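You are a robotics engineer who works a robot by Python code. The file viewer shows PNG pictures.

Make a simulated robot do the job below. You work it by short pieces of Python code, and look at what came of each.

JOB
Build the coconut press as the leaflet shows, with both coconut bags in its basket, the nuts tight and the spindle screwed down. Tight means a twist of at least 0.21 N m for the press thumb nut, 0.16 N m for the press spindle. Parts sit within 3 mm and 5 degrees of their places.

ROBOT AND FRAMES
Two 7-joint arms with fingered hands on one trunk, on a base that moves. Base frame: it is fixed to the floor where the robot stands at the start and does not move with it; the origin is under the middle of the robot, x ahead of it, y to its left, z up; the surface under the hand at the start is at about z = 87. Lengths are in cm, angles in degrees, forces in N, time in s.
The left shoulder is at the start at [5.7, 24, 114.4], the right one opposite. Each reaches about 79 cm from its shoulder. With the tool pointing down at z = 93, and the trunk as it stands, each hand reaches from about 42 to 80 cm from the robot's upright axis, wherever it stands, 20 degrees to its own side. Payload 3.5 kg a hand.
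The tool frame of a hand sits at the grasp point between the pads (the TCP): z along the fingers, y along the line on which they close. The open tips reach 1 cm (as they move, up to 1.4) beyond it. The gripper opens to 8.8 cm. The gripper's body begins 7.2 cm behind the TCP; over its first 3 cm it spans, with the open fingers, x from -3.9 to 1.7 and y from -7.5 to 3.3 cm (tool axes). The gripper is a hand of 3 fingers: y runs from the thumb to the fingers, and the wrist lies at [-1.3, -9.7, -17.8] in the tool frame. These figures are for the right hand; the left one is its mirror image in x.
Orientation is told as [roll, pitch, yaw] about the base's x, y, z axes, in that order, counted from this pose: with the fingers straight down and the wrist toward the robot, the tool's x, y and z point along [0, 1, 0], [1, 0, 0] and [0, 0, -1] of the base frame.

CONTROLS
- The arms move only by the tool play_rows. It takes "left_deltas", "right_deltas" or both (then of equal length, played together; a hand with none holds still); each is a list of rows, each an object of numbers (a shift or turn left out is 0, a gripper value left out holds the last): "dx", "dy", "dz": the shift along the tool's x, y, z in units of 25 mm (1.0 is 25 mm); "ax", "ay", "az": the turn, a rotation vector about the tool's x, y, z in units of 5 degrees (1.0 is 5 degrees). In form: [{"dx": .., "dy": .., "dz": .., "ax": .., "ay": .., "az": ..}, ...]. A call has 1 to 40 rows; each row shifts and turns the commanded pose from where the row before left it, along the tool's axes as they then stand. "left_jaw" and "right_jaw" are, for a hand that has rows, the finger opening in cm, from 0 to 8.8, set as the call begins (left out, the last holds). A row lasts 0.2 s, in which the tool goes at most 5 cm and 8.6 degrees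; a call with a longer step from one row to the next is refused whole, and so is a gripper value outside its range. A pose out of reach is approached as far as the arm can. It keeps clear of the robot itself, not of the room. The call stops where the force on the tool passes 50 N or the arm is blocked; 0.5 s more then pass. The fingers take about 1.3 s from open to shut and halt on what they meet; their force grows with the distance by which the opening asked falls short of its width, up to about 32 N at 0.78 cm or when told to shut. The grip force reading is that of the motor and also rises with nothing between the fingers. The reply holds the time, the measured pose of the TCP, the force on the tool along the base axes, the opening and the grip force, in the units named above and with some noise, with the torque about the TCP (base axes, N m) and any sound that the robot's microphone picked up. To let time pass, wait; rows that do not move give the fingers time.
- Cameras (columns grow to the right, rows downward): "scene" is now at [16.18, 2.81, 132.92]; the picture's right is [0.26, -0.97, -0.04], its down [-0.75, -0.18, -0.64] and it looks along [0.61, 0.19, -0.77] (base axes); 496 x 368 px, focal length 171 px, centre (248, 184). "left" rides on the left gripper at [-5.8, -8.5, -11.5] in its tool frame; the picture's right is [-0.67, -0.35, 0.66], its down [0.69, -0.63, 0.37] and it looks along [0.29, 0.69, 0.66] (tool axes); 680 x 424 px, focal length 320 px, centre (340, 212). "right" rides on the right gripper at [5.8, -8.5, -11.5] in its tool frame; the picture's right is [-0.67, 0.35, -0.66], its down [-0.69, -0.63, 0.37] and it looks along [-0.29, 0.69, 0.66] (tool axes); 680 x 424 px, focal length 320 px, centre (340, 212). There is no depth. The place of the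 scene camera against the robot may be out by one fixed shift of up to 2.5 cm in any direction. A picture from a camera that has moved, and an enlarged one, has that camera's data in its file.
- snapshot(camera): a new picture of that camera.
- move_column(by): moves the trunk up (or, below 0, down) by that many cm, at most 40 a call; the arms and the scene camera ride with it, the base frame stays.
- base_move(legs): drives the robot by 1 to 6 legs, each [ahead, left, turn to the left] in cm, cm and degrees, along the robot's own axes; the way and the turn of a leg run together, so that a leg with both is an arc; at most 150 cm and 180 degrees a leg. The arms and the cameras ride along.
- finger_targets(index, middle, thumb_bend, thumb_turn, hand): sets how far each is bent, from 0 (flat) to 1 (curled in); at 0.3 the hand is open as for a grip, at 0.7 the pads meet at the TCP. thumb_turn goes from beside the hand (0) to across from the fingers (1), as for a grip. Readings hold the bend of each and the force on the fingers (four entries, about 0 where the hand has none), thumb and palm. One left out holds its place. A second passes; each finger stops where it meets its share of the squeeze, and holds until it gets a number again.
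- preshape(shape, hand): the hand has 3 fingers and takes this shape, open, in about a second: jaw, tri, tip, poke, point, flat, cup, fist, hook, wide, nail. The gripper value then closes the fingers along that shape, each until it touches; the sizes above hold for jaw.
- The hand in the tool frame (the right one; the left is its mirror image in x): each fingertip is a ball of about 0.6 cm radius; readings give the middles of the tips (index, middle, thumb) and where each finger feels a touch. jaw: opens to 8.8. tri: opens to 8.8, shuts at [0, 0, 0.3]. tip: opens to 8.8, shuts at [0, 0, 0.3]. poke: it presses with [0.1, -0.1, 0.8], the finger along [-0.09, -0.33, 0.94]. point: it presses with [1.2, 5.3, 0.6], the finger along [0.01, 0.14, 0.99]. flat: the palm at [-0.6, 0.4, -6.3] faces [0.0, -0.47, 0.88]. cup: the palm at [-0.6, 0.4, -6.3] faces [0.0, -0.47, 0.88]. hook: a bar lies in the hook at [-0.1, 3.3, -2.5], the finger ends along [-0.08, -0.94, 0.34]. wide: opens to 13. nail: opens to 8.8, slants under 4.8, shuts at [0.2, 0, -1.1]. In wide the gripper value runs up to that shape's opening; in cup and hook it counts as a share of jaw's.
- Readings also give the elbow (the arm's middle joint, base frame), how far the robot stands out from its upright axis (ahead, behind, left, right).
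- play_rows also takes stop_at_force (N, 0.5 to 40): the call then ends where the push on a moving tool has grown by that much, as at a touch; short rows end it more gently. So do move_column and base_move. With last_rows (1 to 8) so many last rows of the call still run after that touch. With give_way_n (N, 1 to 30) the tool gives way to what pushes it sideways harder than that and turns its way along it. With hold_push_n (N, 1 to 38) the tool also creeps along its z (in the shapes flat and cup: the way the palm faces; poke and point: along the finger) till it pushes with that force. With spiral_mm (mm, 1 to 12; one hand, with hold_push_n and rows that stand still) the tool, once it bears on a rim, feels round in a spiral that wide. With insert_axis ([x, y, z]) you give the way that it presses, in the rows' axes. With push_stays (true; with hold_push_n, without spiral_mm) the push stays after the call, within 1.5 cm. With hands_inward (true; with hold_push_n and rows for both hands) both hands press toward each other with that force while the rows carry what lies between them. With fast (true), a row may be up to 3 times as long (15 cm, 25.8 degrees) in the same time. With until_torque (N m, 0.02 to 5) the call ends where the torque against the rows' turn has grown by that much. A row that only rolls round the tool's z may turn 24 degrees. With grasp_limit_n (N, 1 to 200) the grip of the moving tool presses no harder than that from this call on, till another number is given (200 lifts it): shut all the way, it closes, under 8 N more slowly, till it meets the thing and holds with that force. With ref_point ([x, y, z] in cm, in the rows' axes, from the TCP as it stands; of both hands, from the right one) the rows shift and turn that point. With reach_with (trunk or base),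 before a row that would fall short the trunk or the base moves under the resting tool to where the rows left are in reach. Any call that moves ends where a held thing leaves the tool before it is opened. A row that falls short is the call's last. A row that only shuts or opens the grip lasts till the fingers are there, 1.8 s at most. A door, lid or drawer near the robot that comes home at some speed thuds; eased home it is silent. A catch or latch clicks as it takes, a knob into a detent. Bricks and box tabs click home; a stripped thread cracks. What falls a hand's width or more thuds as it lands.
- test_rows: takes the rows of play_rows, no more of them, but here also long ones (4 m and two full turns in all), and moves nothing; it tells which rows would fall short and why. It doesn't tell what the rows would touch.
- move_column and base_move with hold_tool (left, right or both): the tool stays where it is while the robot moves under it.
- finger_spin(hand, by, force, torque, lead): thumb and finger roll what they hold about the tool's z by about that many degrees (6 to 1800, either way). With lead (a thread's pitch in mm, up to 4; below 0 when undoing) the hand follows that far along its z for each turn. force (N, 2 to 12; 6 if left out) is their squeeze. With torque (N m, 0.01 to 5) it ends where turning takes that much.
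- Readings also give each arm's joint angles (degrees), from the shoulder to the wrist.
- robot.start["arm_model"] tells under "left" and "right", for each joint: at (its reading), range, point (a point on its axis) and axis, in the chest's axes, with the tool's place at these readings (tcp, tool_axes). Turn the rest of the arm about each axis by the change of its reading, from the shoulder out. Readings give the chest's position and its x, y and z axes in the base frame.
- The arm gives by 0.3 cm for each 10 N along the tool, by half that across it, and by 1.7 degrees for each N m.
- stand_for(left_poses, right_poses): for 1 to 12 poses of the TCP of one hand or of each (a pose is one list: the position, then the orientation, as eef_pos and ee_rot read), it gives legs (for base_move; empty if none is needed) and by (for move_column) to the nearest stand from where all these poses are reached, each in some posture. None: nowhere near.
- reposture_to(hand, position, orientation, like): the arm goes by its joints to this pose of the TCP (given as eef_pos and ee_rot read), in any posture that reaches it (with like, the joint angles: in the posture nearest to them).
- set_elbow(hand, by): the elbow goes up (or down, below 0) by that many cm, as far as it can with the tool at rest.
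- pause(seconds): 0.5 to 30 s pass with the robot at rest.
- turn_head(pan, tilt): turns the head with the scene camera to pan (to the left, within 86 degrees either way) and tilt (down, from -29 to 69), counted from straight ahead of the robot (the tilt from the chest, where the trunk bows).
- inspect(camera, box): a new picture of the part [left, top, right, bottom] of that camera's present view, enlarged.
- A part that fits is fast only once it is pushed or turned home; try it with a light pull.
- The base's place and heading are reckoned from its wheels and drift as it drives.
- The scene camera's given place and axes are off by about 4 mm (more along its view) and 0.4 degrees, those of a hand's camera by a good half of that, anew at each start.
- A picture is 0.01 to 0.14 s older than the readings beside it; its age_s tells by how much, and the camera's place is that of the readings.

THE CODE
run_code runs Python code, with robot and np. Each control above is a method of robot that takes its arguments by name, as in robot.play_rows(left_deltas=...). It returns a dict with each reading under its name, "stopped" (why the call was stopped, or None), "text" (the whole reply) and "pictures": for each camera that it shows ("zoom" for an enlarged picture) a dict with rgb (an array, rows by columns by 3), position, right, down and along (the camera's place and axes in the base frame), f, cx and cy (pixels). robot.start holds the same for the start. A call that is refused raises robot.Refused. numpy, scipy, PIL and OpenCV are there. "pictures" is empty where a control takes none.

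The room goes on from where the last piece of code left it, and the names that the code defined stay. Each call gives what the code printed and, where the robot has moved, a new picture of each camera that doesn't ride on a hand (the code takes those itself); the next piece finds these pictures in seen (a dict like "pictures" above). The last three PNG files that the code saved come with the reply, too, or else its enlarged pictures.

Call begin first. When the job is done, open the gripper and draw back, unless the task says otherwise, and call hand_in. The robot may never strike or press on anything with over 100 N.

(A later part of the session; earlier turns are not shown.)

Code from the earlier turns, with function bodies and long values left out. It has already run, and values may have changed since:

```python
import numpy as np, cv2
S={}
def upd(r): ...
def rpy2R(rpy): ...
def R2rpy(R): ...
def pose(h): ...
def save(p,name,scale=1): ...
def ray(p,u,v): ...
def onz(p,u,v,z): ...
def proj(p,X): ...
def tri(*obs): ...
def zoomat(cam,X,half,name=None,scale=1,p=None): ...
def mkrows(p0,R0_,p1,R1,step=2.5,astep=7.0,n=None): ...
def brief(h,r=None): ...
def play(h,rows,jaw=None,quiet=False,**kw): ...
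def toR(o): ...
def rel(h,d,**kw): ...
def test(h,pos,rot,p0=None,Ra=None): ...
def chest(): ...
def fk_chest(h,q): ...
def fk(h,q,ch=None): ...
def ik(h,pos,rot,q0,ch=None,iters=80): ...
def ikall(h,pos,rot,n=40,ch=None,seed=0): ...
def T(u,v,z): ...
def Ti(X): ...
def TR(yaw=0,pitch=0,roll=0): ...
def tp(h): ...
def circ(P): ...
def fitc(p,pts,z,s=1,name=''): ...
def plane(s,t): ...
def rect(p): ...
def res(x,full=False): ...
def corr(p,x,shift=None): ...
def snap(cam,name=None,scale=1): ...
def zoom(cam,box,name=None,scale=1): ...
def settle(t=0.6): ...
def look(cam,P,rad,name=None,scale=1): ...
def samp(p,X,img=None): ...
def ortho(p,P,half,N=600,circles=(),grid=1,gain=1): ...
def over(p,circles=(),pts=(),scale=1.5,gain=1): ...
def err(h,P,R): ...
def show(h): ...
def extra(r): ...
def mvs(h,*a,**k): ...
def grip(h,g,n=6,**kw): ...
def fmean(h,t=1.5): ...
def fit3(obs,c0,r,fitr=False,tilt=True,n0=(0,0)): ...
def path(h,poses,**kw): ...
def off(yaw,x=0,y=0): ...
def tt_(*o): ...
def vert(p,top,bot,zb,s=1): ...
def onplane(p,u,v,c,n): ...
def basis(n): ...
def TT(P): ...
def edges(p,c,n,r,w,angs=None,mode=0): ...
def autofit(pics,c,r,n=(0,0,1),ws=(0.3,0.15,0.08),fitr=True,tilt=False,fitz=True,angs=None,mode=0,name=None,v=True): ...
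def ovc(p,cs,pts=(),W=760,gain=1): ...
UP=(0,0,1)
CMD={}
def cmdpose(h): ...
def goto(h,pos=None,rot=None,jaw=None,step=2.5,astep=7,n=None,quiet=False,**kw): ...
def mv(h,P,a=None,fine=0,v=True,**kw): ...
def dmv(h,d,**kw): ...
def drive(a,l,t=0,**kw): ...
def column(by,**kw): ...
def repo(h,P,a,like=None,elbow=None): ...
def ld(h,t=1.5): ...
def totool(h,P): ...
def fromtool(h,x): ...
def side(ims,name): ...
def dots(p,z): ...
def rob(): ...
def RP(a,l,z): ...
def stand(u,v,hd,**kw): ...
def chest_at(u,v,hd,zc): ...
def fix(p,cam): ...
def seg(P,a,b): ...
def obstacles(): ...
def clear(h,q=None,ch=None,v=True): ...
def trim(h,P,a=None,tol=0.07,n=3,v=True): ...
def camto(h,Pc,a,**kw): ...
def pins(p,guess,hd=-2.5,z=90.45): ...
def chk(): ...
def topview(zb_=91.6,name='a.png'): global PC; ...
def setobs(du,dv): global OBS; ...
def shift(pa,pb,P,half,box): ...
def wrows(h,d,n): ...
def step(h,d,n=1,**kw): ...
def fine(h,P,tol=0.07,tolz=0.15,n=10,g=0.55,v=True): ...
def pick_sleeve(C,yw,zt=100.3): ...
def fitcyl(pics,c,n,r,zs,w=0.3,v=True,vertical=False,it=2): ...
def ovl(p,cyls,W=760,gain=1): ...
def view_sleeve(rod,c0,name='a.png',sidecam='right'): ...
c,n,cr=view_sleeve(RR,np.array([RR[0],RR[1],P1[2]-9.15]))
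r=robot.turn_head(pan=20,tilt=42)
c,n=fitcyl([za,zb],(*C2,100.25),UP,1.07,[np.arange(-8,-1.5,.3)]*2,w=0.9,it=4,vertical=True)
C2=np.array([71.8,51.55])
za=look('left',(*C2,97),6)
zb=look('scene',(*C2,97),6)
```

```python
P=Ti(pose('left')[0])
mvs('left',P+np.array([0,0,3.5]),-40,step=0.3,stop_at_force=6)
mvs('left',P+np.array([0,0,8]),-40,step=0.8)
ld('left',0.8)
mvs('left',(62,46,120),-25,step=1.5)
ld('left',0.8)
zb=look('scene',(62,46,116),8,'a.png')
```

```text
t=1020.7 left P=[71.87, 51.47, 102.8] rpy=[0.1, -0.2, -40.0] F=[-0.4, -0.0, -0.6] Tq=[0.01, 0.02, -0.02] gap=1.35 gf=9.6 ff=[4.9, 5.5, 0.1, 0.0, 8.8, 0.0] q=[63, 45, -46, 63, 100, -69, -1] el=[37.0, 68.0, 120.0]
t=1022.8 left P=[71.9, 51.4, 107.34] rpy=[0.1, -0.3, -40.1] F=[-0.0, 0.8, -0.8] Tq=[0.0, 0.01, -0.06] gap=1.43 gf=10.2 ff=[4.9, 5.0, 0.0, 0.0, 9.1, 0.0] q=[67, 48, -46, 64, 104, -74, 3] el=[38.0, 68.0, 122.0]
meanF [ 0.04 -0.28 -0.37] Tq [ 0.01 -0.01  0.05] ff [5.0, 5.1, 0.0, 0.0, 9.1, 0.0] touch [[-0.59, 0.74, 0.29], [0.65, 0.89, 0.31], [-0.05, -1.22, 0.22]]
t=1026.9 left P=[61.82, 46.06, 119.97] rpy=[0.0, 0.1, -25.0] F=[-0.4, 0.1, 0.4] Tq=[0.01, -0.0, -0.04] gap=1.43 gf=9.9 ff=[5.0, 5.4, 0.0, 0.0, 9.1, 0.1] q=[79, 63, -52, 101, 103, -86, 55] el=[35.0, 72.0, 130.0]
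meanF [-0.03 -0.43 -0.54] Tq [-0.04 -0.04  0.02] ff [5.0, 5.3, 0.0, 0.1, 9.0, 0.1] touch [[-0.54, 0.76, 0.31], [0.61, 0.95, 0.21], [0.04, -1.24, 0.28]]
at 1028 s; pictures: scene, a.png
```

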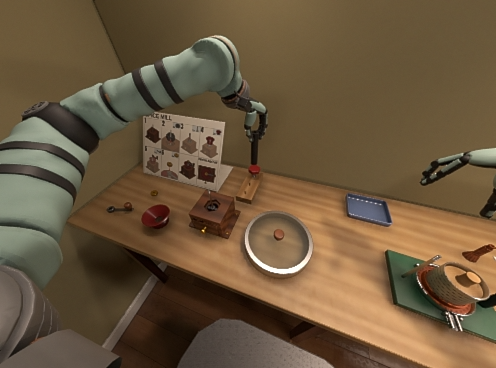

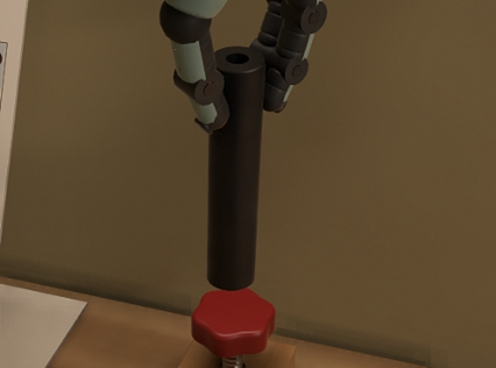

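```python
stand(0,-15,0)
upd(robot.turn_head(pan=5,tilt=40));settle(0.6);show('left');show('right')
mvs('right',(44,-30,110),60)
RL=np.array([52.05,-2.85,103.2])
zb=look('scene',RL+np.array([0,0,-1]),4);zc=look('right',RL+np.array([0,0,-1]),4)
cr,_=fitcyl([zb,zc],RL,UP,0.39,[np.arange(-3.5,-0.5,.1)]*2,w=0.9,vertical=True,it=4)
side([ovl(p,[(cr,UP,0.39,-3,0)],gain=1.3) for p in (zb,zc)],'a.png')
```

```text
robot (array([ -0.17978945, -14.89488086]), 0.8000000000000007) stop None
t=1032.6 left P=[52.63, 3.03, 120.06] rpy=[0.1, 0.0, -24.9] F=[-0.3, 0.0, -0.6] Tq=[0.02, 0.02, 0.0] gap=1.43 gf=9.9 ff=[5.1, 5.4, 0.0, 0.0, 8.9, 0.1] q=[79, 63, -52, 101, 103, -86, 55] el=[26.0, 29.0, 130.0]
t=1032.6 right P=[44.68, -38.37, 119.91] rpy=[-0.1, -0.1, 46.7] F=[-0.6, 0.2, 0.9] Tq=[-0.0, 0.02, -0.01] gap=8.12 gf=0.0 ff=[0.1, 0.0, 0.1, 0.0, 0.1, 0.0] q=[60, 80, -34, 113, 122, -83, 26] el=[18.0, -65.0, 129.0]
t=1035.2 right P=[44.12, -30.06, 109.93] rpy=[-0.1, 0.2, 59.7] F=[0.2, -0.5, -0.1] Tq=[-0.02, 0.03, 0.01] gap=8.12 gf=0.0 ff=[0.1, 0.0, 0.0, 0.1, 0.0, 0.0] q=[54, 64, -41, 116, 107, -78, 21] el=[23.0, -62.0, 122.0]
Traceback (most recent call last):
  File "code127", line 6, in <module>
    cr,_=fitcyl([zb,zc],RL,UP,0.39,[np.arange(-3.5,-0.5,.1)]*2,w=0.9,vertical=True,it=4)
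         ~~~~~~^^^^^^^^^^^^^^^^^^^^^^^^^^^^^^^^^^^^^^^^^^^^^^^^^^^^^^^^^^^^^^^^^^^^^^^^^
IndexError: too many indices for array: array is 1-dimensional, but 2 were indexed
at 1035 s; pictures: scene, 1402_zoom.png, 1404_zoom.png
```

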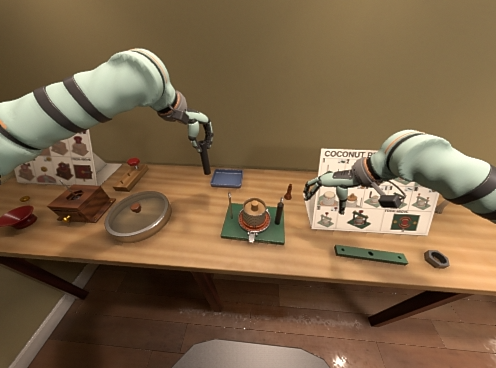

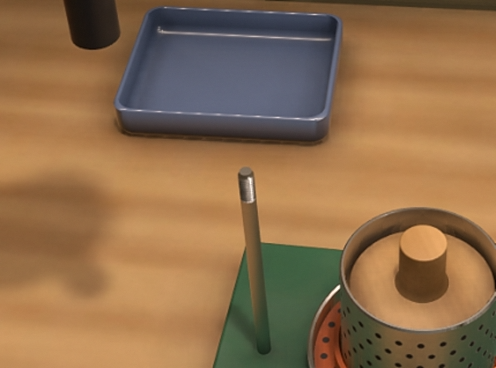

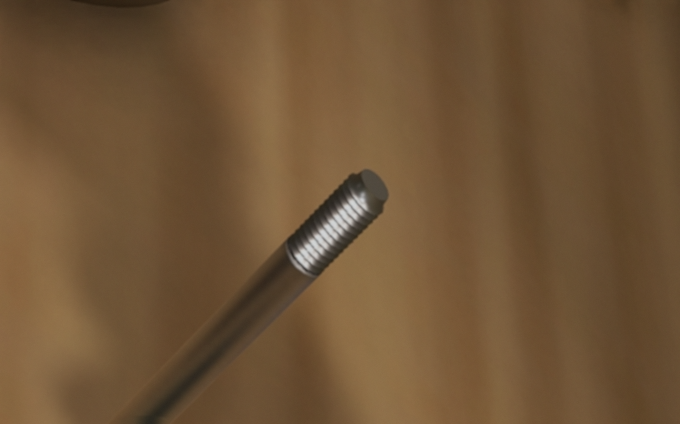

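```python
X=tt_((zb,246,171.5,1),(zc,374,185,1));print(X)
RL=np.array(X if np.shape(X)==(3,) else X[0]);print(RL)
cr,_=fitcyl([zb,zc],RL,UP,0.39,[np.arange(-3.5,-0.5,.1)]*2,w=0.2,vertical=True,it=2)
side([ovl(p,[(cr,UP,0.39,-3,0)],gain=1.3) for p in (zb,zc)],'a.png')
```

```text
(array([ 51.96,  -2.94, 103.  ]), [0.04, 0.04])
Traceback (most recent call last):
  File "code128", line 2, in <module>
    RL=np.array(X if np.shape(X)==(3,) else X[0]);print(RL)
                     ~~~~~~~~^^^
ValueError: setting an array element with a sequence. The requested array has an inhomogeneous shape after 1 dimensions. The detected shape was (2,) + inhomogeneous part.
at 1035 s; pictures: none, as the robot has not moved
```

```python
RL=np.array([51.96,-2.94,103.1])
mvs('left',(51.96,-2.94,116),-20,step=1.2)
mvs('left',(51.96,-2.94,113.6),-20)
fine('left',(51.96,-2.94,113.5))
P1=Ti(pose('left')[0])
c,n,cr=view_sleeve(RL,np.array([RL[0],RL[1],P1[2]-9.2]))
```

```text
t=1037.4 left P=[51.96, -2.91, 115.92] rpy=[-0.3, -0.0, -20.2] F=[0.6, 0.5, -0.3] Tq=[0.02, -0.01, 0.02] gap=1.43 gf=10.4 ff=[4.9, 5.3, 0.0, 0.1, 8.9, 0.0] q=[80, 55, -58, 104, 93, -87, 72] el=[28.0, 26.0, 129.0]
t=1038.6 left P=[52.11, -2.99, 113.66] rpy=[-0.3, -0.0, -20.2] F=[-0.9, 0.7, -0.7] Tq=[0.0, 0.0, -0.02] gap=1.4 gf=10.2 ff=[5.1, 5.2, 0.0, 0.0, 8.8, 0.0] q=[77, 54, -59, 104, 89, -85, 72] el=[28.0, 26.0, 127.0]
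fine 3 err [-0.01  0.07  0.06]
cyl c [ 51.67  -2.86 104.24] slope [0.027 0.007] dia 2.15 n [17, 16] res [0.0, 0.0]
cyl c [ 51.93  -2.96 103.1 ] slope [0. 0.] dia 0.75 n [5, 12] res [0.0, -0.0]
sleeve foot - rod [-0.27  0.1   1.14]
at 1041 s; pictures: scene, a.png
```

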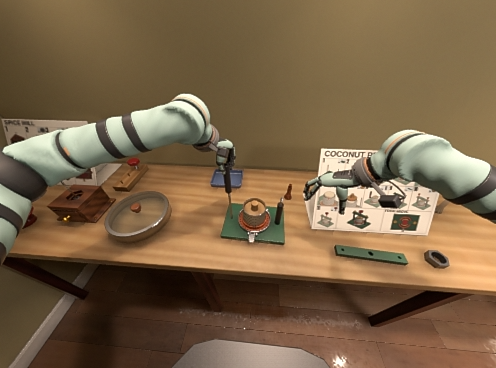

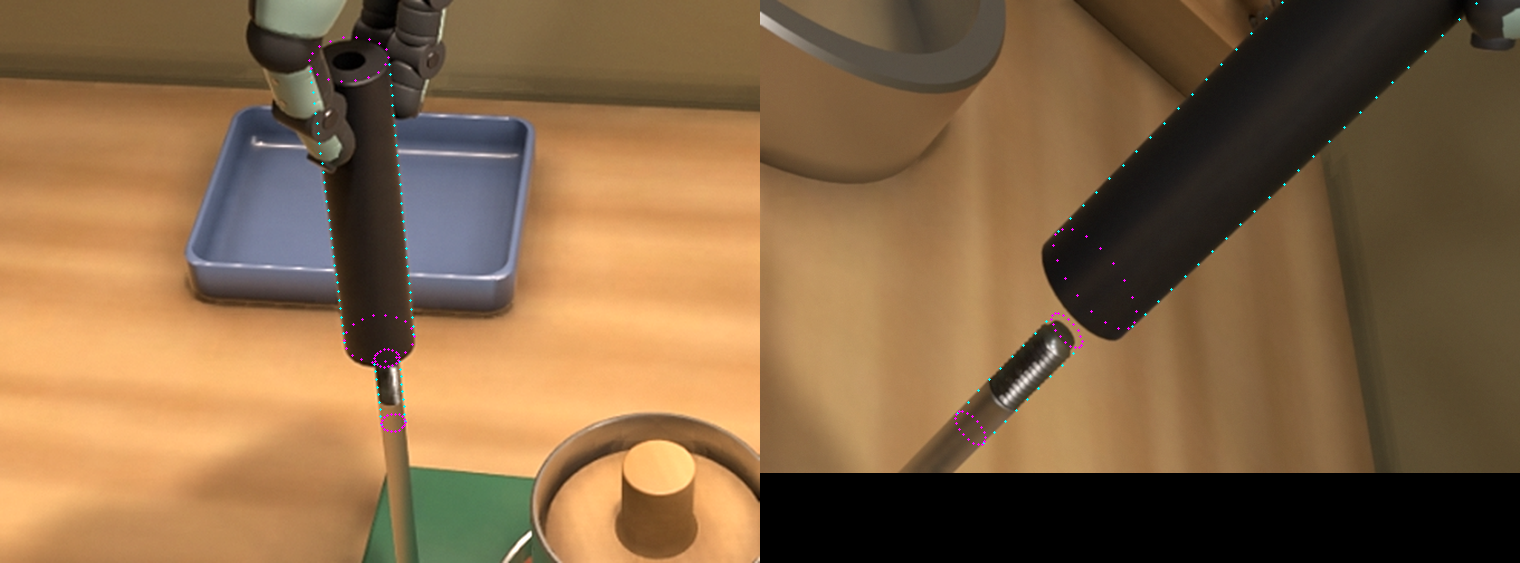

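```python
Q=P1+np.array([0.27,-0.1,-0.7])
fine('left',Q,tol=0.05)
P1=Ti(pose('left')[0]);print(P1)
c,n,cr=view_sleeve(np.array([51.93,-2.96,103.0]),np.array([51.93,-2.96,P1[2]-9.3]))
```

```text
fine 3 err [ 0.01 -0.04  0.09]
[ 52.23203574  -3.0616404  112.65      ]
cyl c [ 52.03  -2.92 103.35] slope [ 0.022 -0.002] dia 2.17 n [18, 20] res [0.0, -0.0]
cyl c [ 51.92  -2.96 103.  ] slope [0. 0.] dia 0.75 n [7, 12] res [0.0, 0.0]
sleeve foot - rod [0.11 0.04 0.35]
at 1044 s; pictures: scene, a.png
```

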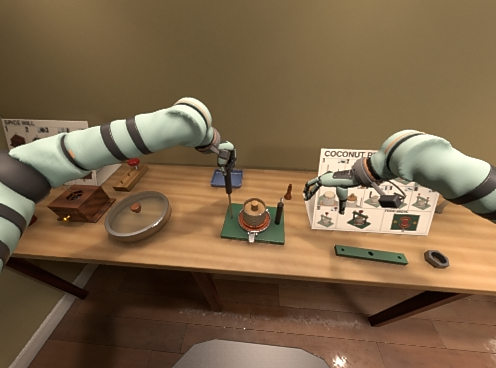

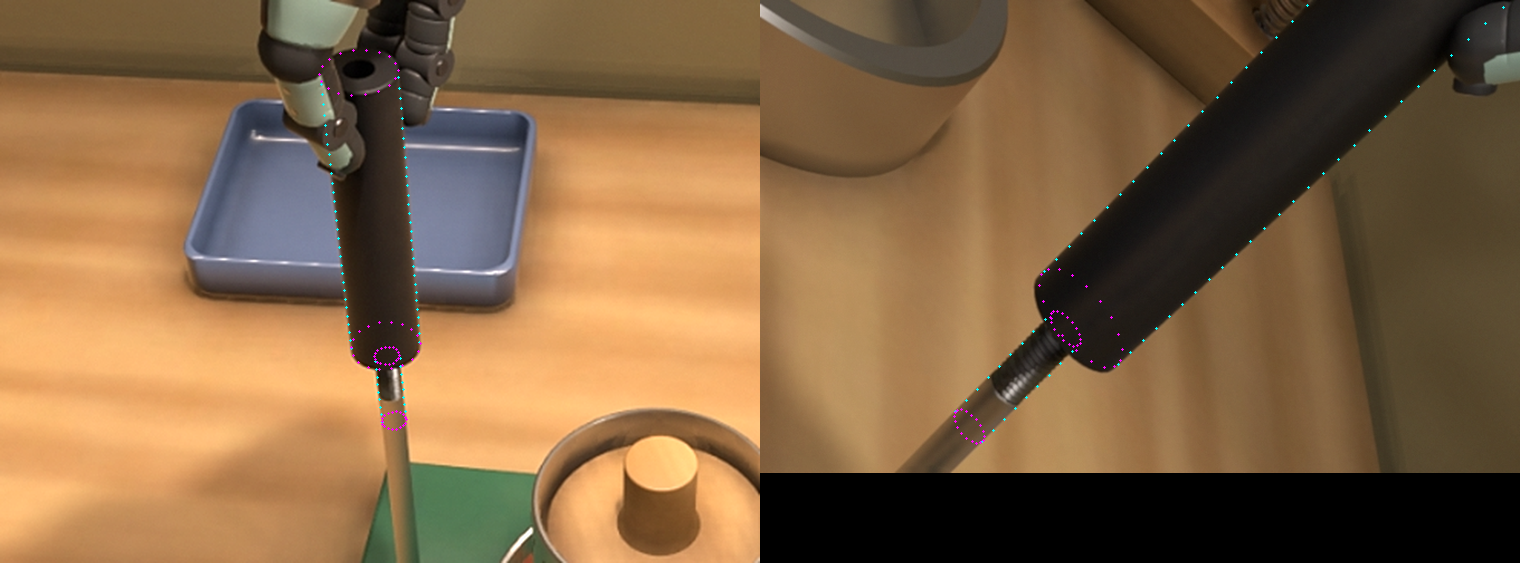

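```python
Q=P1+np.array([-0.09,-0.03,0])
fine('left',Q,tol=0.05)
for k in range(4):
    r=step('left',(0,0,-0.4),2,stop_at_force=2.5);settle(0.5);show('left')
    if r['stopped']: break
    e=Q[:2]-Ti(pose('left')[0])[:2]
    if np.linalg.norm(e)>0.1: fine('left',(*Q[:2],Ti(pose('left')[0])[2]),tol=0.08,tolz=0.3,n=4)
ld('left',1)
zb=look('scene',RL+np.array([0,0,3]),5);zc=look('right',RL+np.array([0,0,2]),5);side([ovl(zb,[]),ovl(zc,[])],'a.png')
```

```text
fine 9 err [0.06 0.13 0.02]
t=1054.9 left P=[52.1, -3.03, 112.24] rpy=[-0.3, -0.0, -20.2] F=[0.1, -0.5, -0.2] Tq=[-0.03, -0.03, 0.02] gap=1.5 gf=7.2 ff=[3.4, 3.3, 0.0, 0.1, 6.1, 0.1] q=[76, 54, -60, 105, 87, -84, 72] el=[28.0, 26.0, 127.0]
t=1056.1 left P=[52.03, -3.31, 111.84] rpy=[-0.3, -0.0, -20.2] F=[-0.4, -0.2, -0.1] Tq=[-0.04, 0.0, 0.02] gap=1.5 gf=7.2 ff=[3.5, 3.4, 0.1, 0.1, 6.2, 0.0] q=[75, 54, -60, 105, 86, -84, 72] el=[28.0, 26.0, 127.0]
fine 3 err [ 0.01 -0.02  0.06]
t=1060.1 left P=[52.28, -3.02, 111.37] rpy=[-0.3, -0.0, -20.2] F=[-0.7, -0.3, -0.3] Tq=[0.01, -0.03, 0.01] gap=1.54 gf=8.0 ff=[3.7, 4.1, 0.0, 0.1, 6.9, 0.0] q=[75, 54, -60, 104, 86, -83, 71] el=[28.0, 26.0, 126.0]
fine 2 err [-0.06  0.04 -0.05]
t=1063.7 left P=[52.12, -3.15, 110.97] rpy=[-0.3, -0.0, -20.2] F=[-0.0, 0.4, -0.7] Tq=[0.01, 0.02, 0.01] gap=1.5 gf=7.7 ff=[3.6, 4.0, 0.1, 0.0, 6.8, 0.0] q=[74, 54, -60, 105, 85, -83, 72] el=[28.0, 26.0, 126.0]
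meanF [-0.16 -0.25 -0.27] Tq [-0.01  0.03  0.01] ff [3.5, 4.0, 0.0, 0.1, 6.8, 0.0] touch [[-0.52, 0.8, 0.33], [0.54, 0.93, 0.35], [0.07, -1.26, 0.23]]
at 1065 s; pictures: scene, a.png
```

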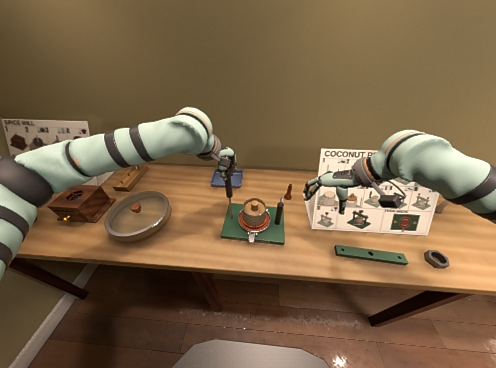

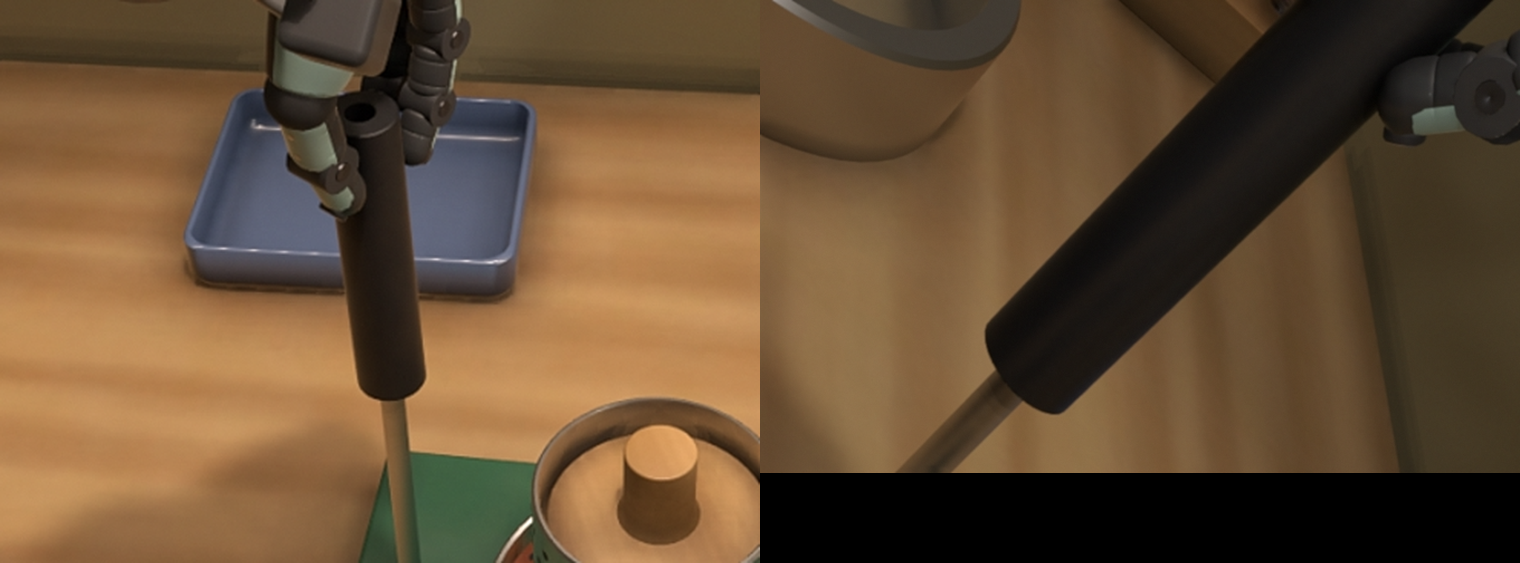

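```python
ok=True
for z,xy in ((108.5,(52.1,-3.08)),(106,(52.05,-3.05)),(103,(52.0,-3.03)),(99.8,(52.0,-3.03))):
    ok=mv('left',(*xy,z),-20,step=0.4,stop_at_force=5)
    if not ok: break
if ok: r=step('left',(0,0,-2.2),11,stop_at_force=3)
ld('left',1);show('left')
zb=look('scene',RL+np.array([0,0,-6]),9);zc=look('right',RL+np.array([0,0,-6]),9);side([ovl(p,[((51.92,-2.96,89.0),UP,1.08,0,10.45)]) for p in (zb,zc)],'a.png')
```

```text
t=1067.1 left P=[52.05, -3.09, 108.49] rpy=[-0.3, -0.0, -20.2] F=[1.0, 0.4, -0.3] Tq=[-0.02, -0.02, -0.02] gap=1.5 gf=8.2 ff=[3.5, 4.0, 0.1, 0.0, 6.6, 0.1] q=[72, 53, -61, 105, 81, -81, 71] el=[28.0, 26.0, 124.0]
t=1069.5 left P=[51.93, -3.06, 106.01] rpy=[-0.3, -0.0, -20.2] F=[0.2, -0.5, -0.8] Tq=[0.01, 0.02, -0.01] gap=1.5 gf=9.8 ff=[4.1, 6.0, 0.0, 0.0, 7.9, 0.0] q=[69, 52, -62, 105, 77, -79, 71] el=[28.0, 26.0, 123.0]
t=1071.9 left P=[51.94, -3.05, 102.9] rpy=[-0.3, -0.0, -20.2] F=[1.9, -2.2, -0.7] Tq=[-0.0, -0.03, -0.02] gap=1.5 gf=9.9 ff=[5.3, 6.0, 0.0, 0.0, 8.7, 0.1] q=[65, 50, -62, 104, 72, -76, 70] el=[27.0, 26.0, 121.0]
t=1074.7 left P=[51.86, -3.09, 99.7] rpy=[-0.3, -0.0, -20.2] F=[0.3, 0.3, -0.7] Tq=[-0.02, -0.02, 0.02] gap=1.5 gf=10.0 ff=[5.0, 5.7, 0.0, 0.0, 9.0, 0.1] q=[62, 49, -64, 102, 68, -73, 70] el=[27.0, 26.0, 120.0]
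   !! stopped in row 7 (left hand): the force on the tool changed by as much as was asked; the commanded pose now lies on the row's line, as far along as the tool got
meanF [ 0.6  -0.93 -0.87] Tq [ 0.    0.01 -0.02] ff [5.4, 5.9, 0.0, 0.0, 8.1, 0.0] touch [[-0.57, 0.77, 0.31], [0.58, 0.92, 0.45], [0.0, -1.14, 0.23]]
t=1077.6 left P=[51.87, -3.12, 98.64] rpy=[-0.3, -0.0, -20.2] F=[1.0, -0.7, -1.1] Tq=[0.0, 0.01, -0.02] gap=1.46 gf=10.4 ff=[5.4, 5.9, 0.0, 0.0, 8.1, 0.0] q=[61, 48, -64, 101, 66, -72, 69] el=[27.0, 25.0, 119.0]
at 1078 s; pictures: scene, a.png
```

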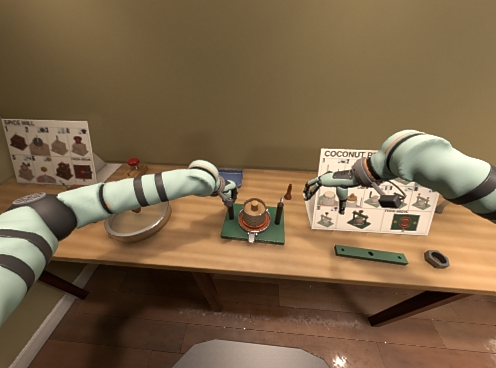

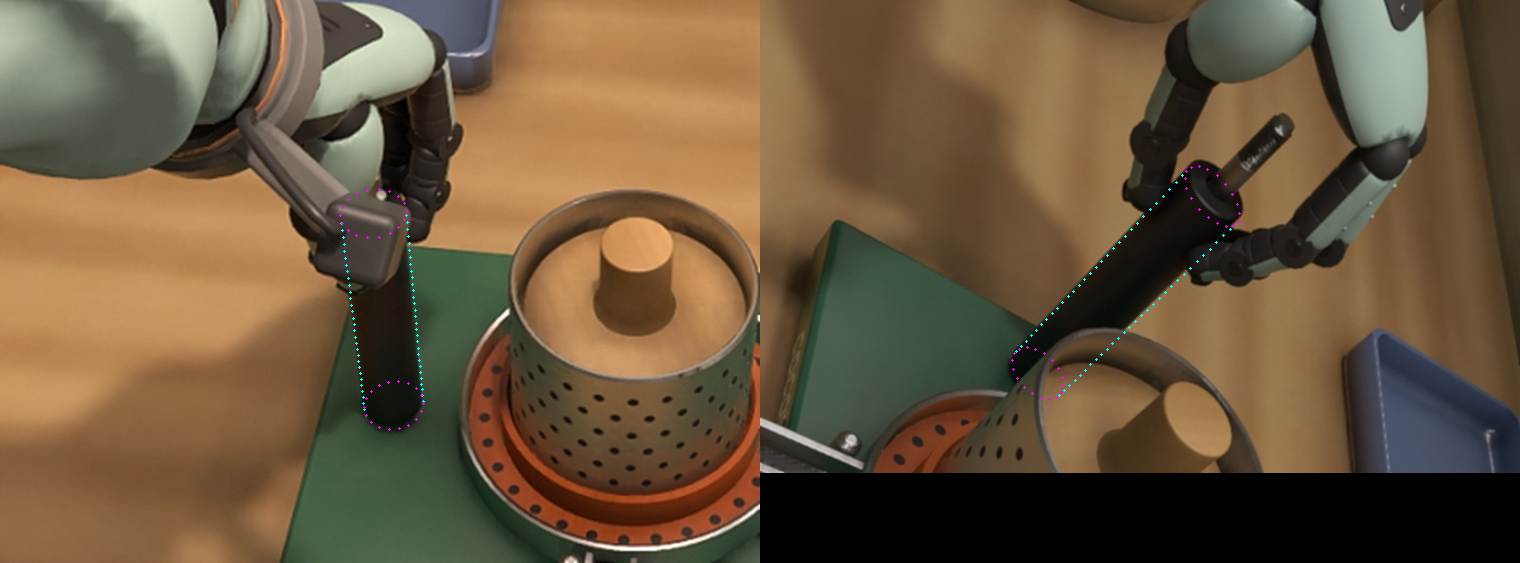

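```python
r=step('left',(0.05,0,-0.45),4,stop_at_force=3.5);ld('left',1);show('left')
grip('left',4.0,n=5);settle(0.5)
mvs('left',(51.95,-3.03,108),-20,step=0.6,stop_at_force=5)
mvs('left',(51.95,-1,118),-20)
zb=look('scene',(51.7,-11.7,96),11);zc=look('right',(51.7,-11.7,96),12)
cy=[((51.92,-2.96,89.0),UP,1.08,0,10.45)]
side([ovl(p,cy) for p in (zb,zc)],'a.png')
```

```text
meanF [ 0.96 -1.07  1.28] Tq [-0.01  0.    0.02] ff [4.7, 7.1, 0.0, 0.0, 8.5, 0.1] touch [[-0.5, 0.79, 0.23], [0.55, 0.86, 0.26], [-0.06, -1.16, 0.09]]
t=1079.8 left P=[51.89, -3.01, 98.26] rpy=[-0.3, -0.0, -20.2] F=[0.6, -1.1, 1.0] Tq=[-0.01, 0.0, 0.02] gap=1.52 gf=10.1 ff=[4.7, 7.1, 0.0, 0.0, 8.5, 0.1] q=[61, 48, -64, 101, 66, -71, 69] el=[27.0, 25.0, 118.0]
t=1081.9 left P=[51.95, -2.99, 98.22] rpy=[-0.3, -0.0, -20.2] F=[-0.7, 0.2, 0.4] Tq=[-0.01, -0.03, -0.01] gap=3.99 gf=0.1 ff=[0.0, 0.0, 0.1, 0.1, 0.0, 0.1] q=[61, 48, -64, 101, 65, -71, 69] el=[27.0, 25.0, 118.0]
   tips [[-0.7, 2.57, 0.31], [0.84, 2.6, 0.43], [-0.02, -2.68, 0.16]]
t=1087.2 left P=[51.93, -3.23, 108.1] rpy=[0.2, 0.0, -19.8] F=[-0.4, -0.1, -0.3] Tq=[-0.04, 0.01, 0.04] gap=3.98 gf=0.1 ff=[0.1, 0.1, 0.0, 0.1, 0.1, 0.0] q=[71, 52, -61, 105, 80, -82, 72] el=[28.0, 26.0, 124.0]
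t=1089.2 left P=[51.86, -1.17, 118.1] rpy=[0.2, 0.0, -19.8] F=[0.6, -0.3, 0.0] Tq=[0.01, -0.04, -0.01] gap=3.98 gf=0.0 ff=[0.0, 0.0, 0.1, 0.0, 0.0, 0.0] q=[81, 58, -57, 104, 97, -89, 70] el=[27.0, 27.0, 130.0]
at 1089 s; pictures: scene, a.png
```

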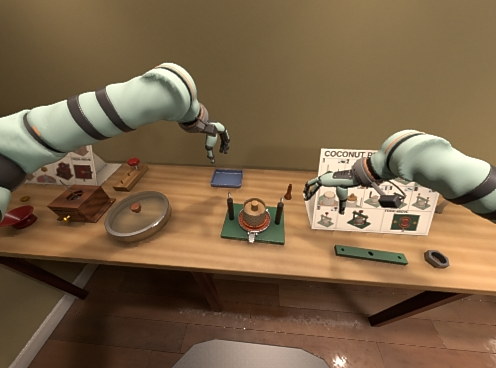

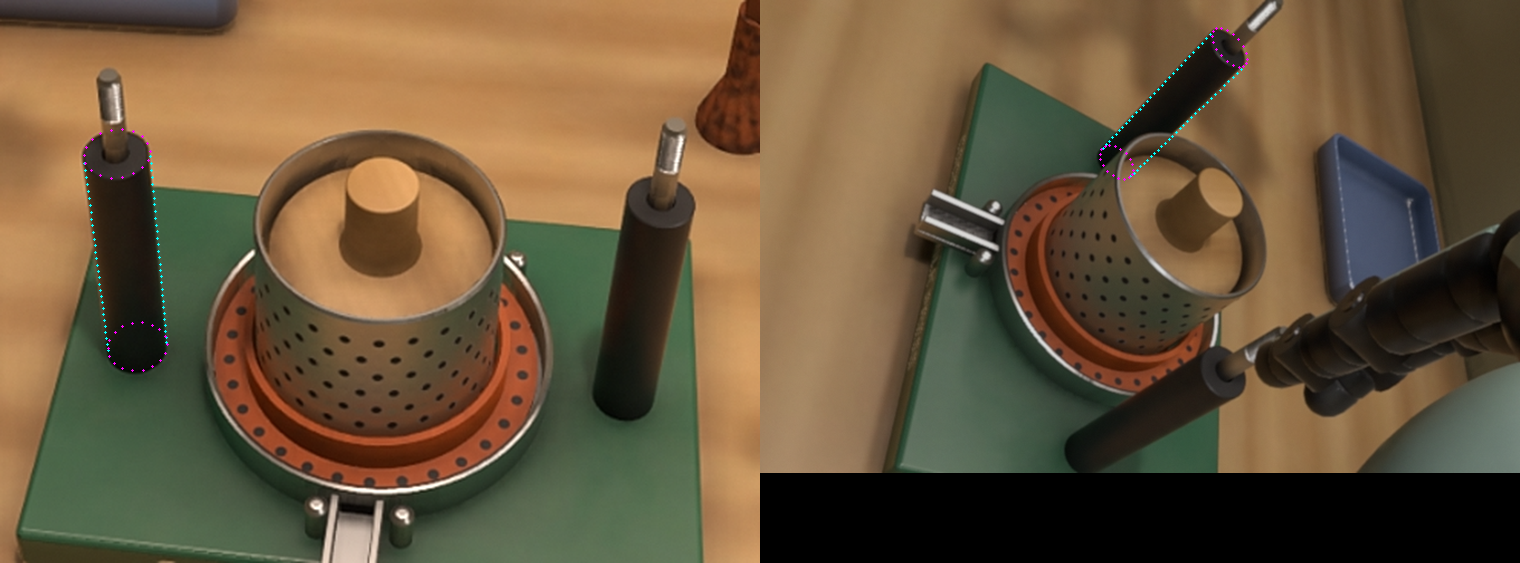

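```python
mvs('right',(42,-32,118),30)
camto('right',(36,-52,112),(-20,-20,0)) if False else None
p=snap('scene')
zb=look('scene',(56,-55,95),20);save(zb,'a.png',3)
zc=look('scene',(42.3,-51.5,88),12);save(zc,'b.png',2)
```

```text
t=1091.0 right P=[42.0, -32.04, 117.9] rpy=[0.0, 0.0, 29.7] F=[-0.1, 0.6, 0.4] Tq=[-0.0, 0.02, 0.0] gap=8.12 gf=0.2 ff=[0.0, 0.0, 0.1, 0.1, 0.0, 0.0] q=[68, 75, -44, 128, 104, -87, 66] el=[22.0, -63.0, 129.0]
at 1091 s; pictures: scene, a.png, b.png
```

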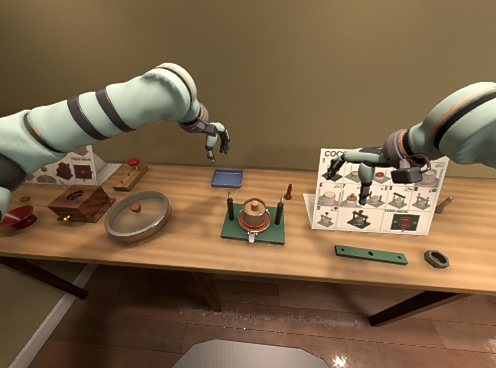

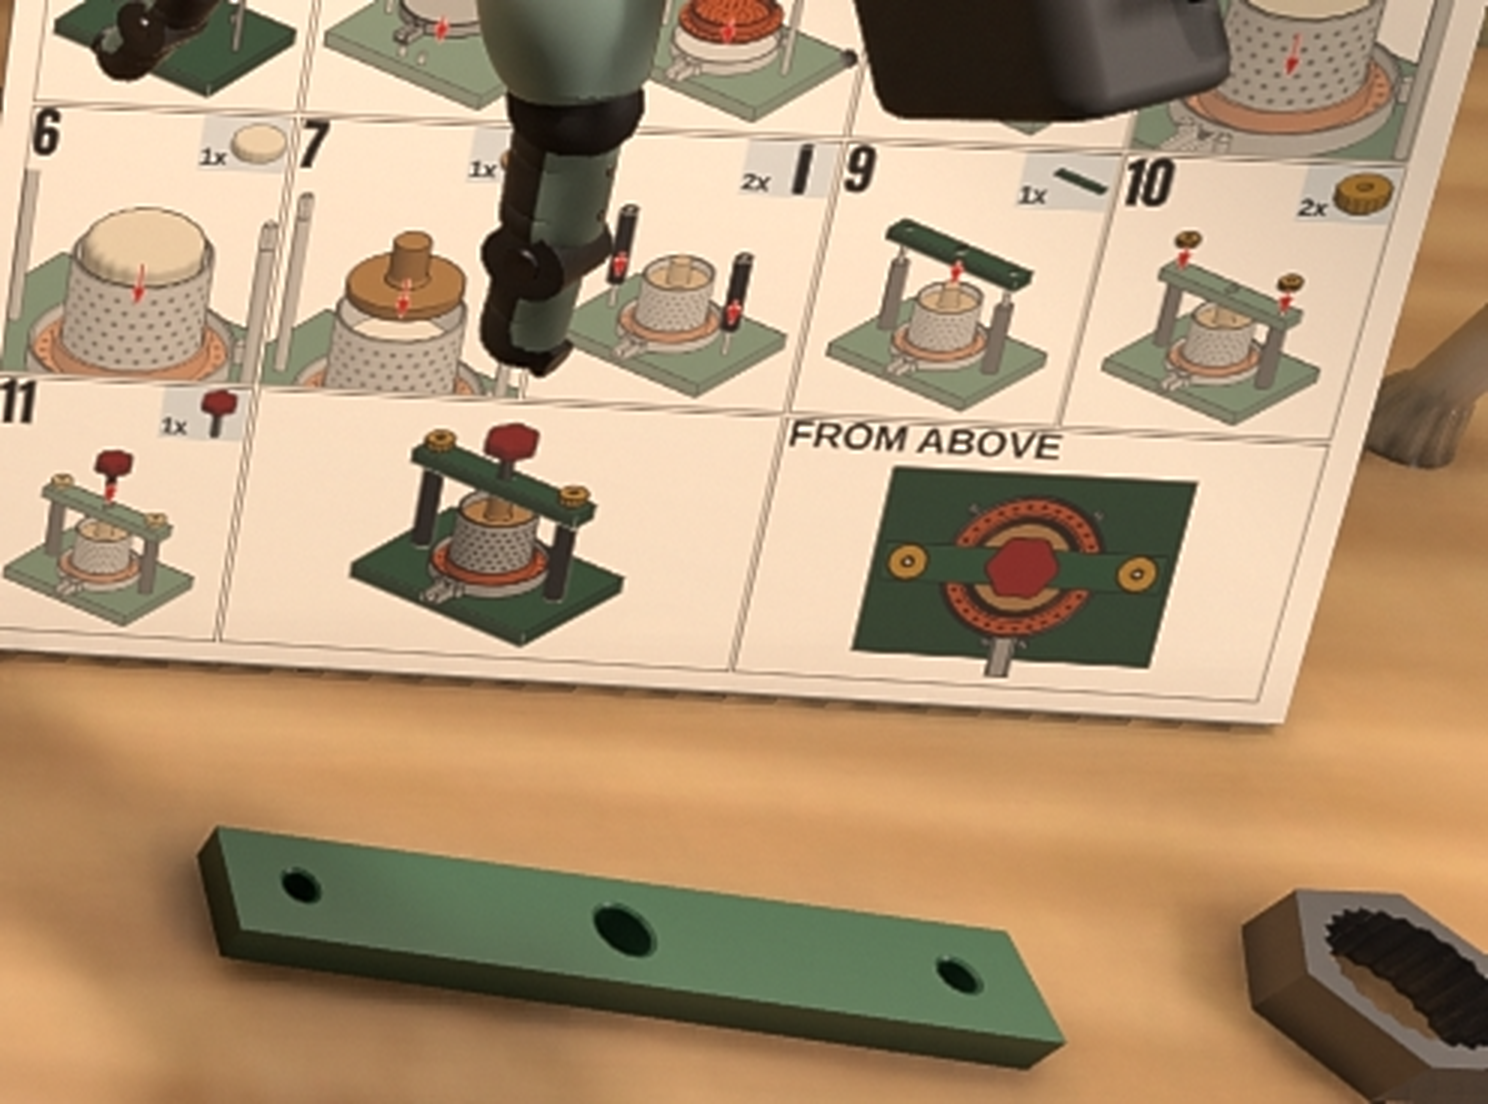

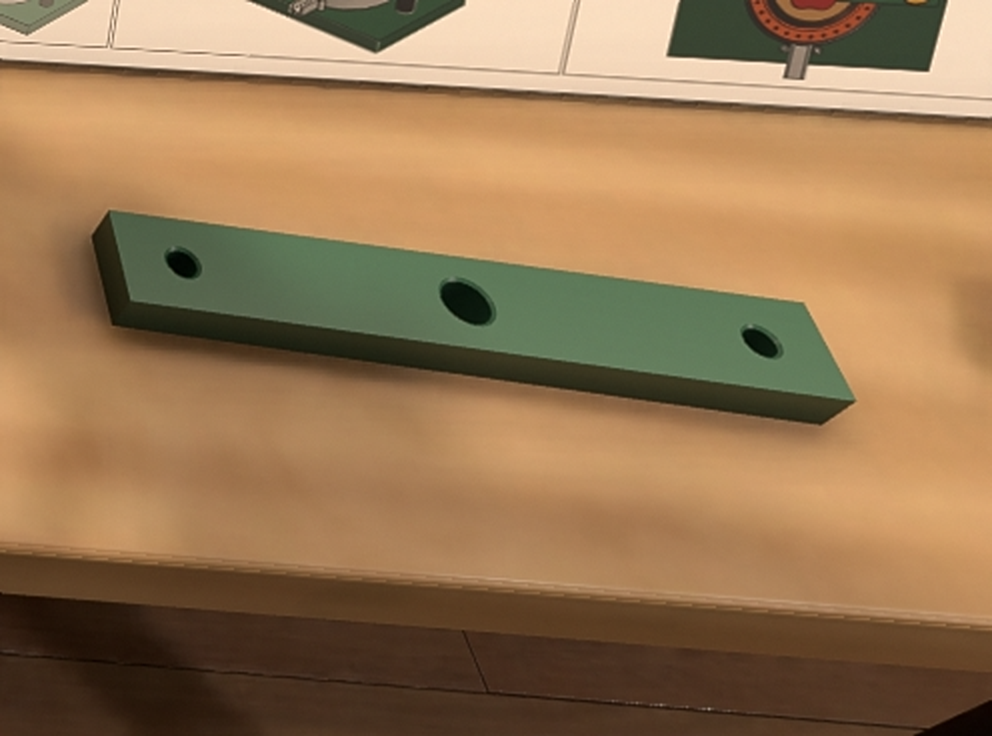

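```python
for P,y in (((42.3,-51.5,88.2),-4),((51.7,-11.7,101),-2.5),((51.7,-11.7,107),-2.5)):
    o=ikall('right',T(*P),TR(y),n=30)
    print(P,[(round(x[0],0),np.round(x[1]).astype(int).tolist(),np.round(x[2]).tolist()) for x in o[:4]])
print(S['chest position'],S['trunk travel left (down, up)'])
am=robot.start['arm_model']['right'];print([j['range'] for j in am['joints']] if 'joints' in am else am)
```

```text
(42.3, -51.5, 88.2) [(35.0, [2, 20, 11, 109, 46, -88, 28], [23.0, -45.0, 98.0]), (33.0, [63, 81, -105, 111, 26, -42, 111], [40.0, -55.0, 127.0]), (33.0, [44, 81, -79, 111, 35, -46, 96], [38.0, -57.0, 123.0]), (31.0, [5, 8, 21, 109, 43, -94, 17], [22.0, -39.0, 97.0])]
(51.7, -11.7, 101) [(46.0, [81, 23, -78, 86, 73, -95, 116], [46.0, -25.0, 123.0]), (43.0, [71, 20, -65, 86, 67, -105, 112], [45.0, -25.0, 118.0]), (35.0, [60, 12, -49, 86, 57, -114, 103], [42.0, -24.0, 112.0]), (12.0, [44, -11, -21, 85, 25, -116, 75], [32.0, -19.0, 105.0])]
(51.7, -11.7, 107) [(46.0, [79, 23, -64, 89, 77, -110, 115], [46.0, -25.0, 122.0]), (46.0, [79, 23, -65, 89, 78, -109, 115], [46.0, -25.0, 123.0]), (38.0, [68, 15, -49, 88, 69, -122, 109], [44.0, -24.0, 116.0]), (28.0, [59, 5, -35, 88, 57, -130, 100], [40.0, -22.0, 111.0])]
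[3.53, -14.68, 126.3] [-33.8, 11.6]
{'at': [114.82, 56.86, -77.85, 104.08, -130.59, 97.68, -135.42], 'range': [[-66.0, 170.0], [-23.0, 147.0], [-147.0, 147.0], [2.0, 144.0], [-164.0, 164.0], [-164.0, 164.0], [-172.0, 172.0]], 'point': [[3.67, -17.42, 0.07], [5.47, -23.33, 2.77], [11.77, -27.98, 7.27], [27.85, -36.37, 18.4], [32.83, -28.5, 20.72], [38.53, -9.99, 22.37], [42.44, -9.98, 18.5]], 'axis': [[-0.0007, -0.9556, 0.2945], [0.4221, -0.2673, -0.8662], [0.6973, -0.5149, 0.4987], [-0.5346, 0.0899, 0.8403], [0.2935, 0.9522, 0.0849], [-0.0732, 0.6176, -0.7831], [0.7101, 0.0013, -0.7041]], 'slides': [False, False, False, False, False, False, False], 'tcp': [50.67, -8.69, 6.16], 'tool_axes': [[-0.0007, 1.0, 0.0012], [0.9897, 0.0005, 0.1434], [0.1434, 0.0013, -0.9897]]}
at 1091 s; pictures: none, as the robot has not moved
```

```python
mvs('right',(40,-45,110),10)
mvs('right',(42.3,-51.5,99),-4)
clear('right')
za=snap('right');zb=look('scene',(42.3,-51.5,88),12)
zl=look('right',(42.9,-42.7,88.7),3);zr=look('right',(41.7,-60.3,88.7),3)
save(za,'b.png',1.5)
side([ortho(za,(42.3,-51.5,88.7),12,N=760,grid=2),ortho(zb,(42.3,-51.5,88.7),12,N=760,grid=2)],'a.png')
```

```text
t=1093.7 right P=[40.03, -44.95, 109.82] rpy=[-0.1, -0.1, 9.9] F=[0.3, -0.2, 0.8] Tq=[0.0, 0.0, 0.0] gap=8.12 gf=0.0 ff=[0.0, 0.0, 0.0, 0.0, 0.0, 0.0] q=[43, 98, -41, 134, 84, -64, 69] el=[10.0, -68.0, 132.0]
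t=1096.0 right P=[42.38, -51.41, 98.92] rpy=[-0.2, 0.1, -4.0] F=[0.4, 0.7, -0.2] Tq=[0.04, 0.0, -0.02] gap=8.12 gf=0.0 ff=[0.1, 0.1, 0.0, 0.0, 0.0, 0.1] q=[30, 90, -47, 122, 61, -58, 80] el=[10.0, -68.0, 127.0]
   clear [(13.0, 'hand', 'leaflet'), (16.5, 'hand', 'table'), (17.8, 'hand', 'strut'), (19.4, 'wrist', 'leaflet')]
at 1096 s; pictures: scene, b.png, a.png
```

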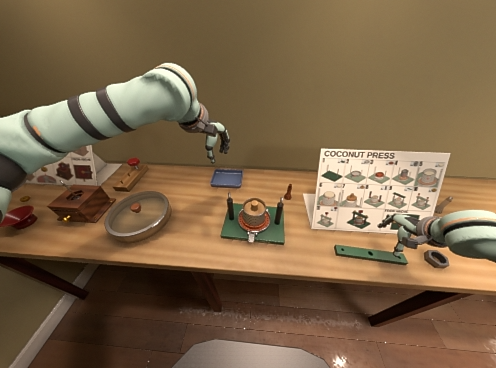

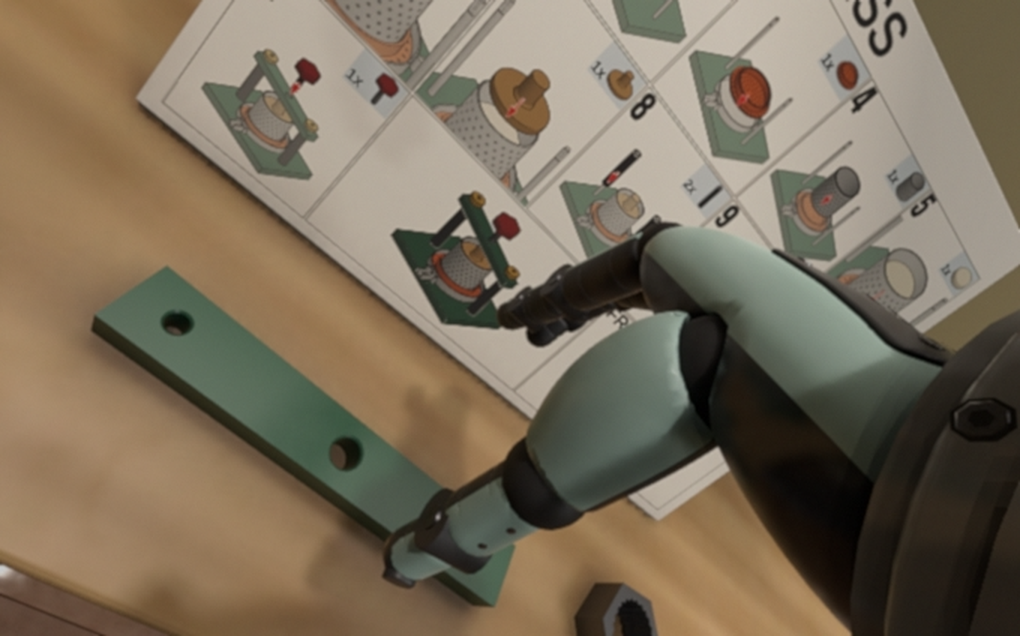

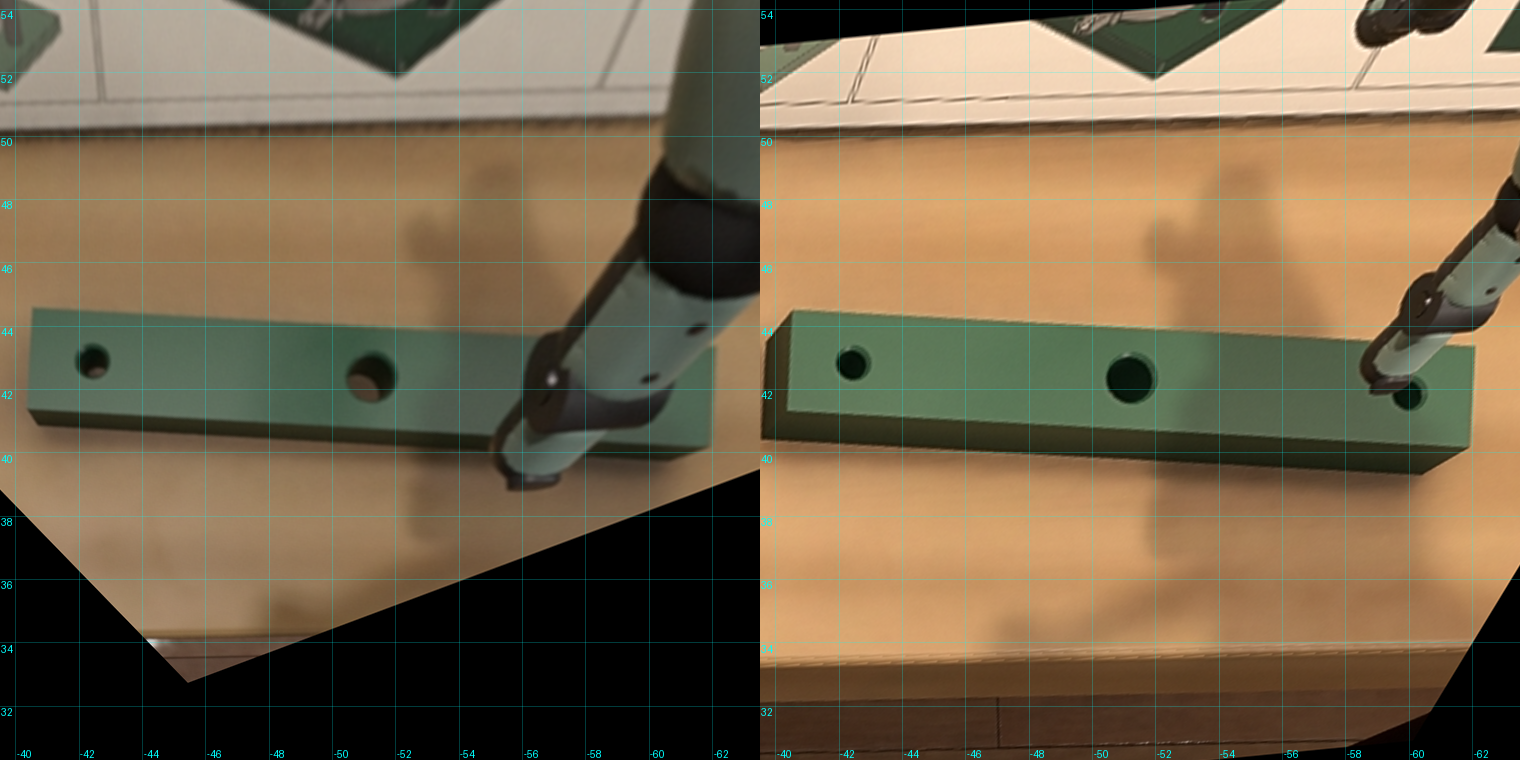

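```python
upd(robot.set_elbow(hand='right',by=-8));CMD.pop('right',None);settle(0.5)
grip('right',5.0,n=4)
B=np.array([42.39,-51.25]);yb=-3.3
Pg=B+off(yb,y=0.05)
mvs('right',(*Pg,91.5),yb)
fine('right',(*Pg,90.6),tol=0.1,tolz=0.2)
ok=mv('right',(*Pg,87.8),yb,step=0.15,stop_at_force=2.5)
ld('right',1);print(S['right_fingertips'])
za=look('right',(*B,88.5),6);zb=look('scene',(*B,88.5),7);side([ovl(za,[]),ovl(zb,[])],'a.png')
```

```text
t=1099.0 right P=[42.36, -51.37, 98.97] rpy=[-0.2, 0.1, -4.0] F=[-0.1, -0.3, -0.2] Tq=[0.01, 0.04, 0.0] gap=5.19 gf=0.0 ff=[0.0, 0.0, 0.0, 0.0, 0.0, 0.0] q=[11, 76, -19, 121, 66, -73, 70] el=[8.0, -68.0, 119.0]
   tips [[0.61, 3.07, 0.42], [-0.78, 3.04, 0.42], [-0.03, -3.21, 0.24]]
t=1100.7 right P=[42.39, -51.2, 91.33] rpy=[0.0, 0.0, -3.3] F=[-0.2, -0.7, -0.7] Tq=[0.01, -0.03, 0.0] gap=5.18 gf=0.1 ff=[0.0, 0.0, 0.0, 0.1, 0.0, 0.0] q=[7, 66, -23, 114, 53, -67, 65] el=[7.0, -66.0, 113.0]
fine 3 err [ 0.04  0.05 -0.11]
t=1108.4 right P=[42.52, -51.3, 88.06] rpy=[0.0, 0.0, -3.3] F=[1.0, 0.9, 1.0] Tq=[-0.02, -0.03, -0.03] gap=5.18 gf=0.1 ff=[0.0, 1.3, 0.1, 0.0, 0.1, 0.0] q=[7, 62, -25, 109, 48, -62, 62] el=[7.0, -65.0, 111.0]
meanF [0.14 0.22 1.27] Tq [-0.   -0.01  0.  ] ff [0.0, 1.4, 0.1, 0.0, 0.7, 0.1] touch [None, [-0.99, 3.11, 0.96], [0.31, -3.6, 0.96]]
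[[0.61, 3.07, 0.42], [-0.7, 3.1, 0.33], [-0.03, -3.21, 0.24]]
at 1109 s; pictures: scene, a.png
```

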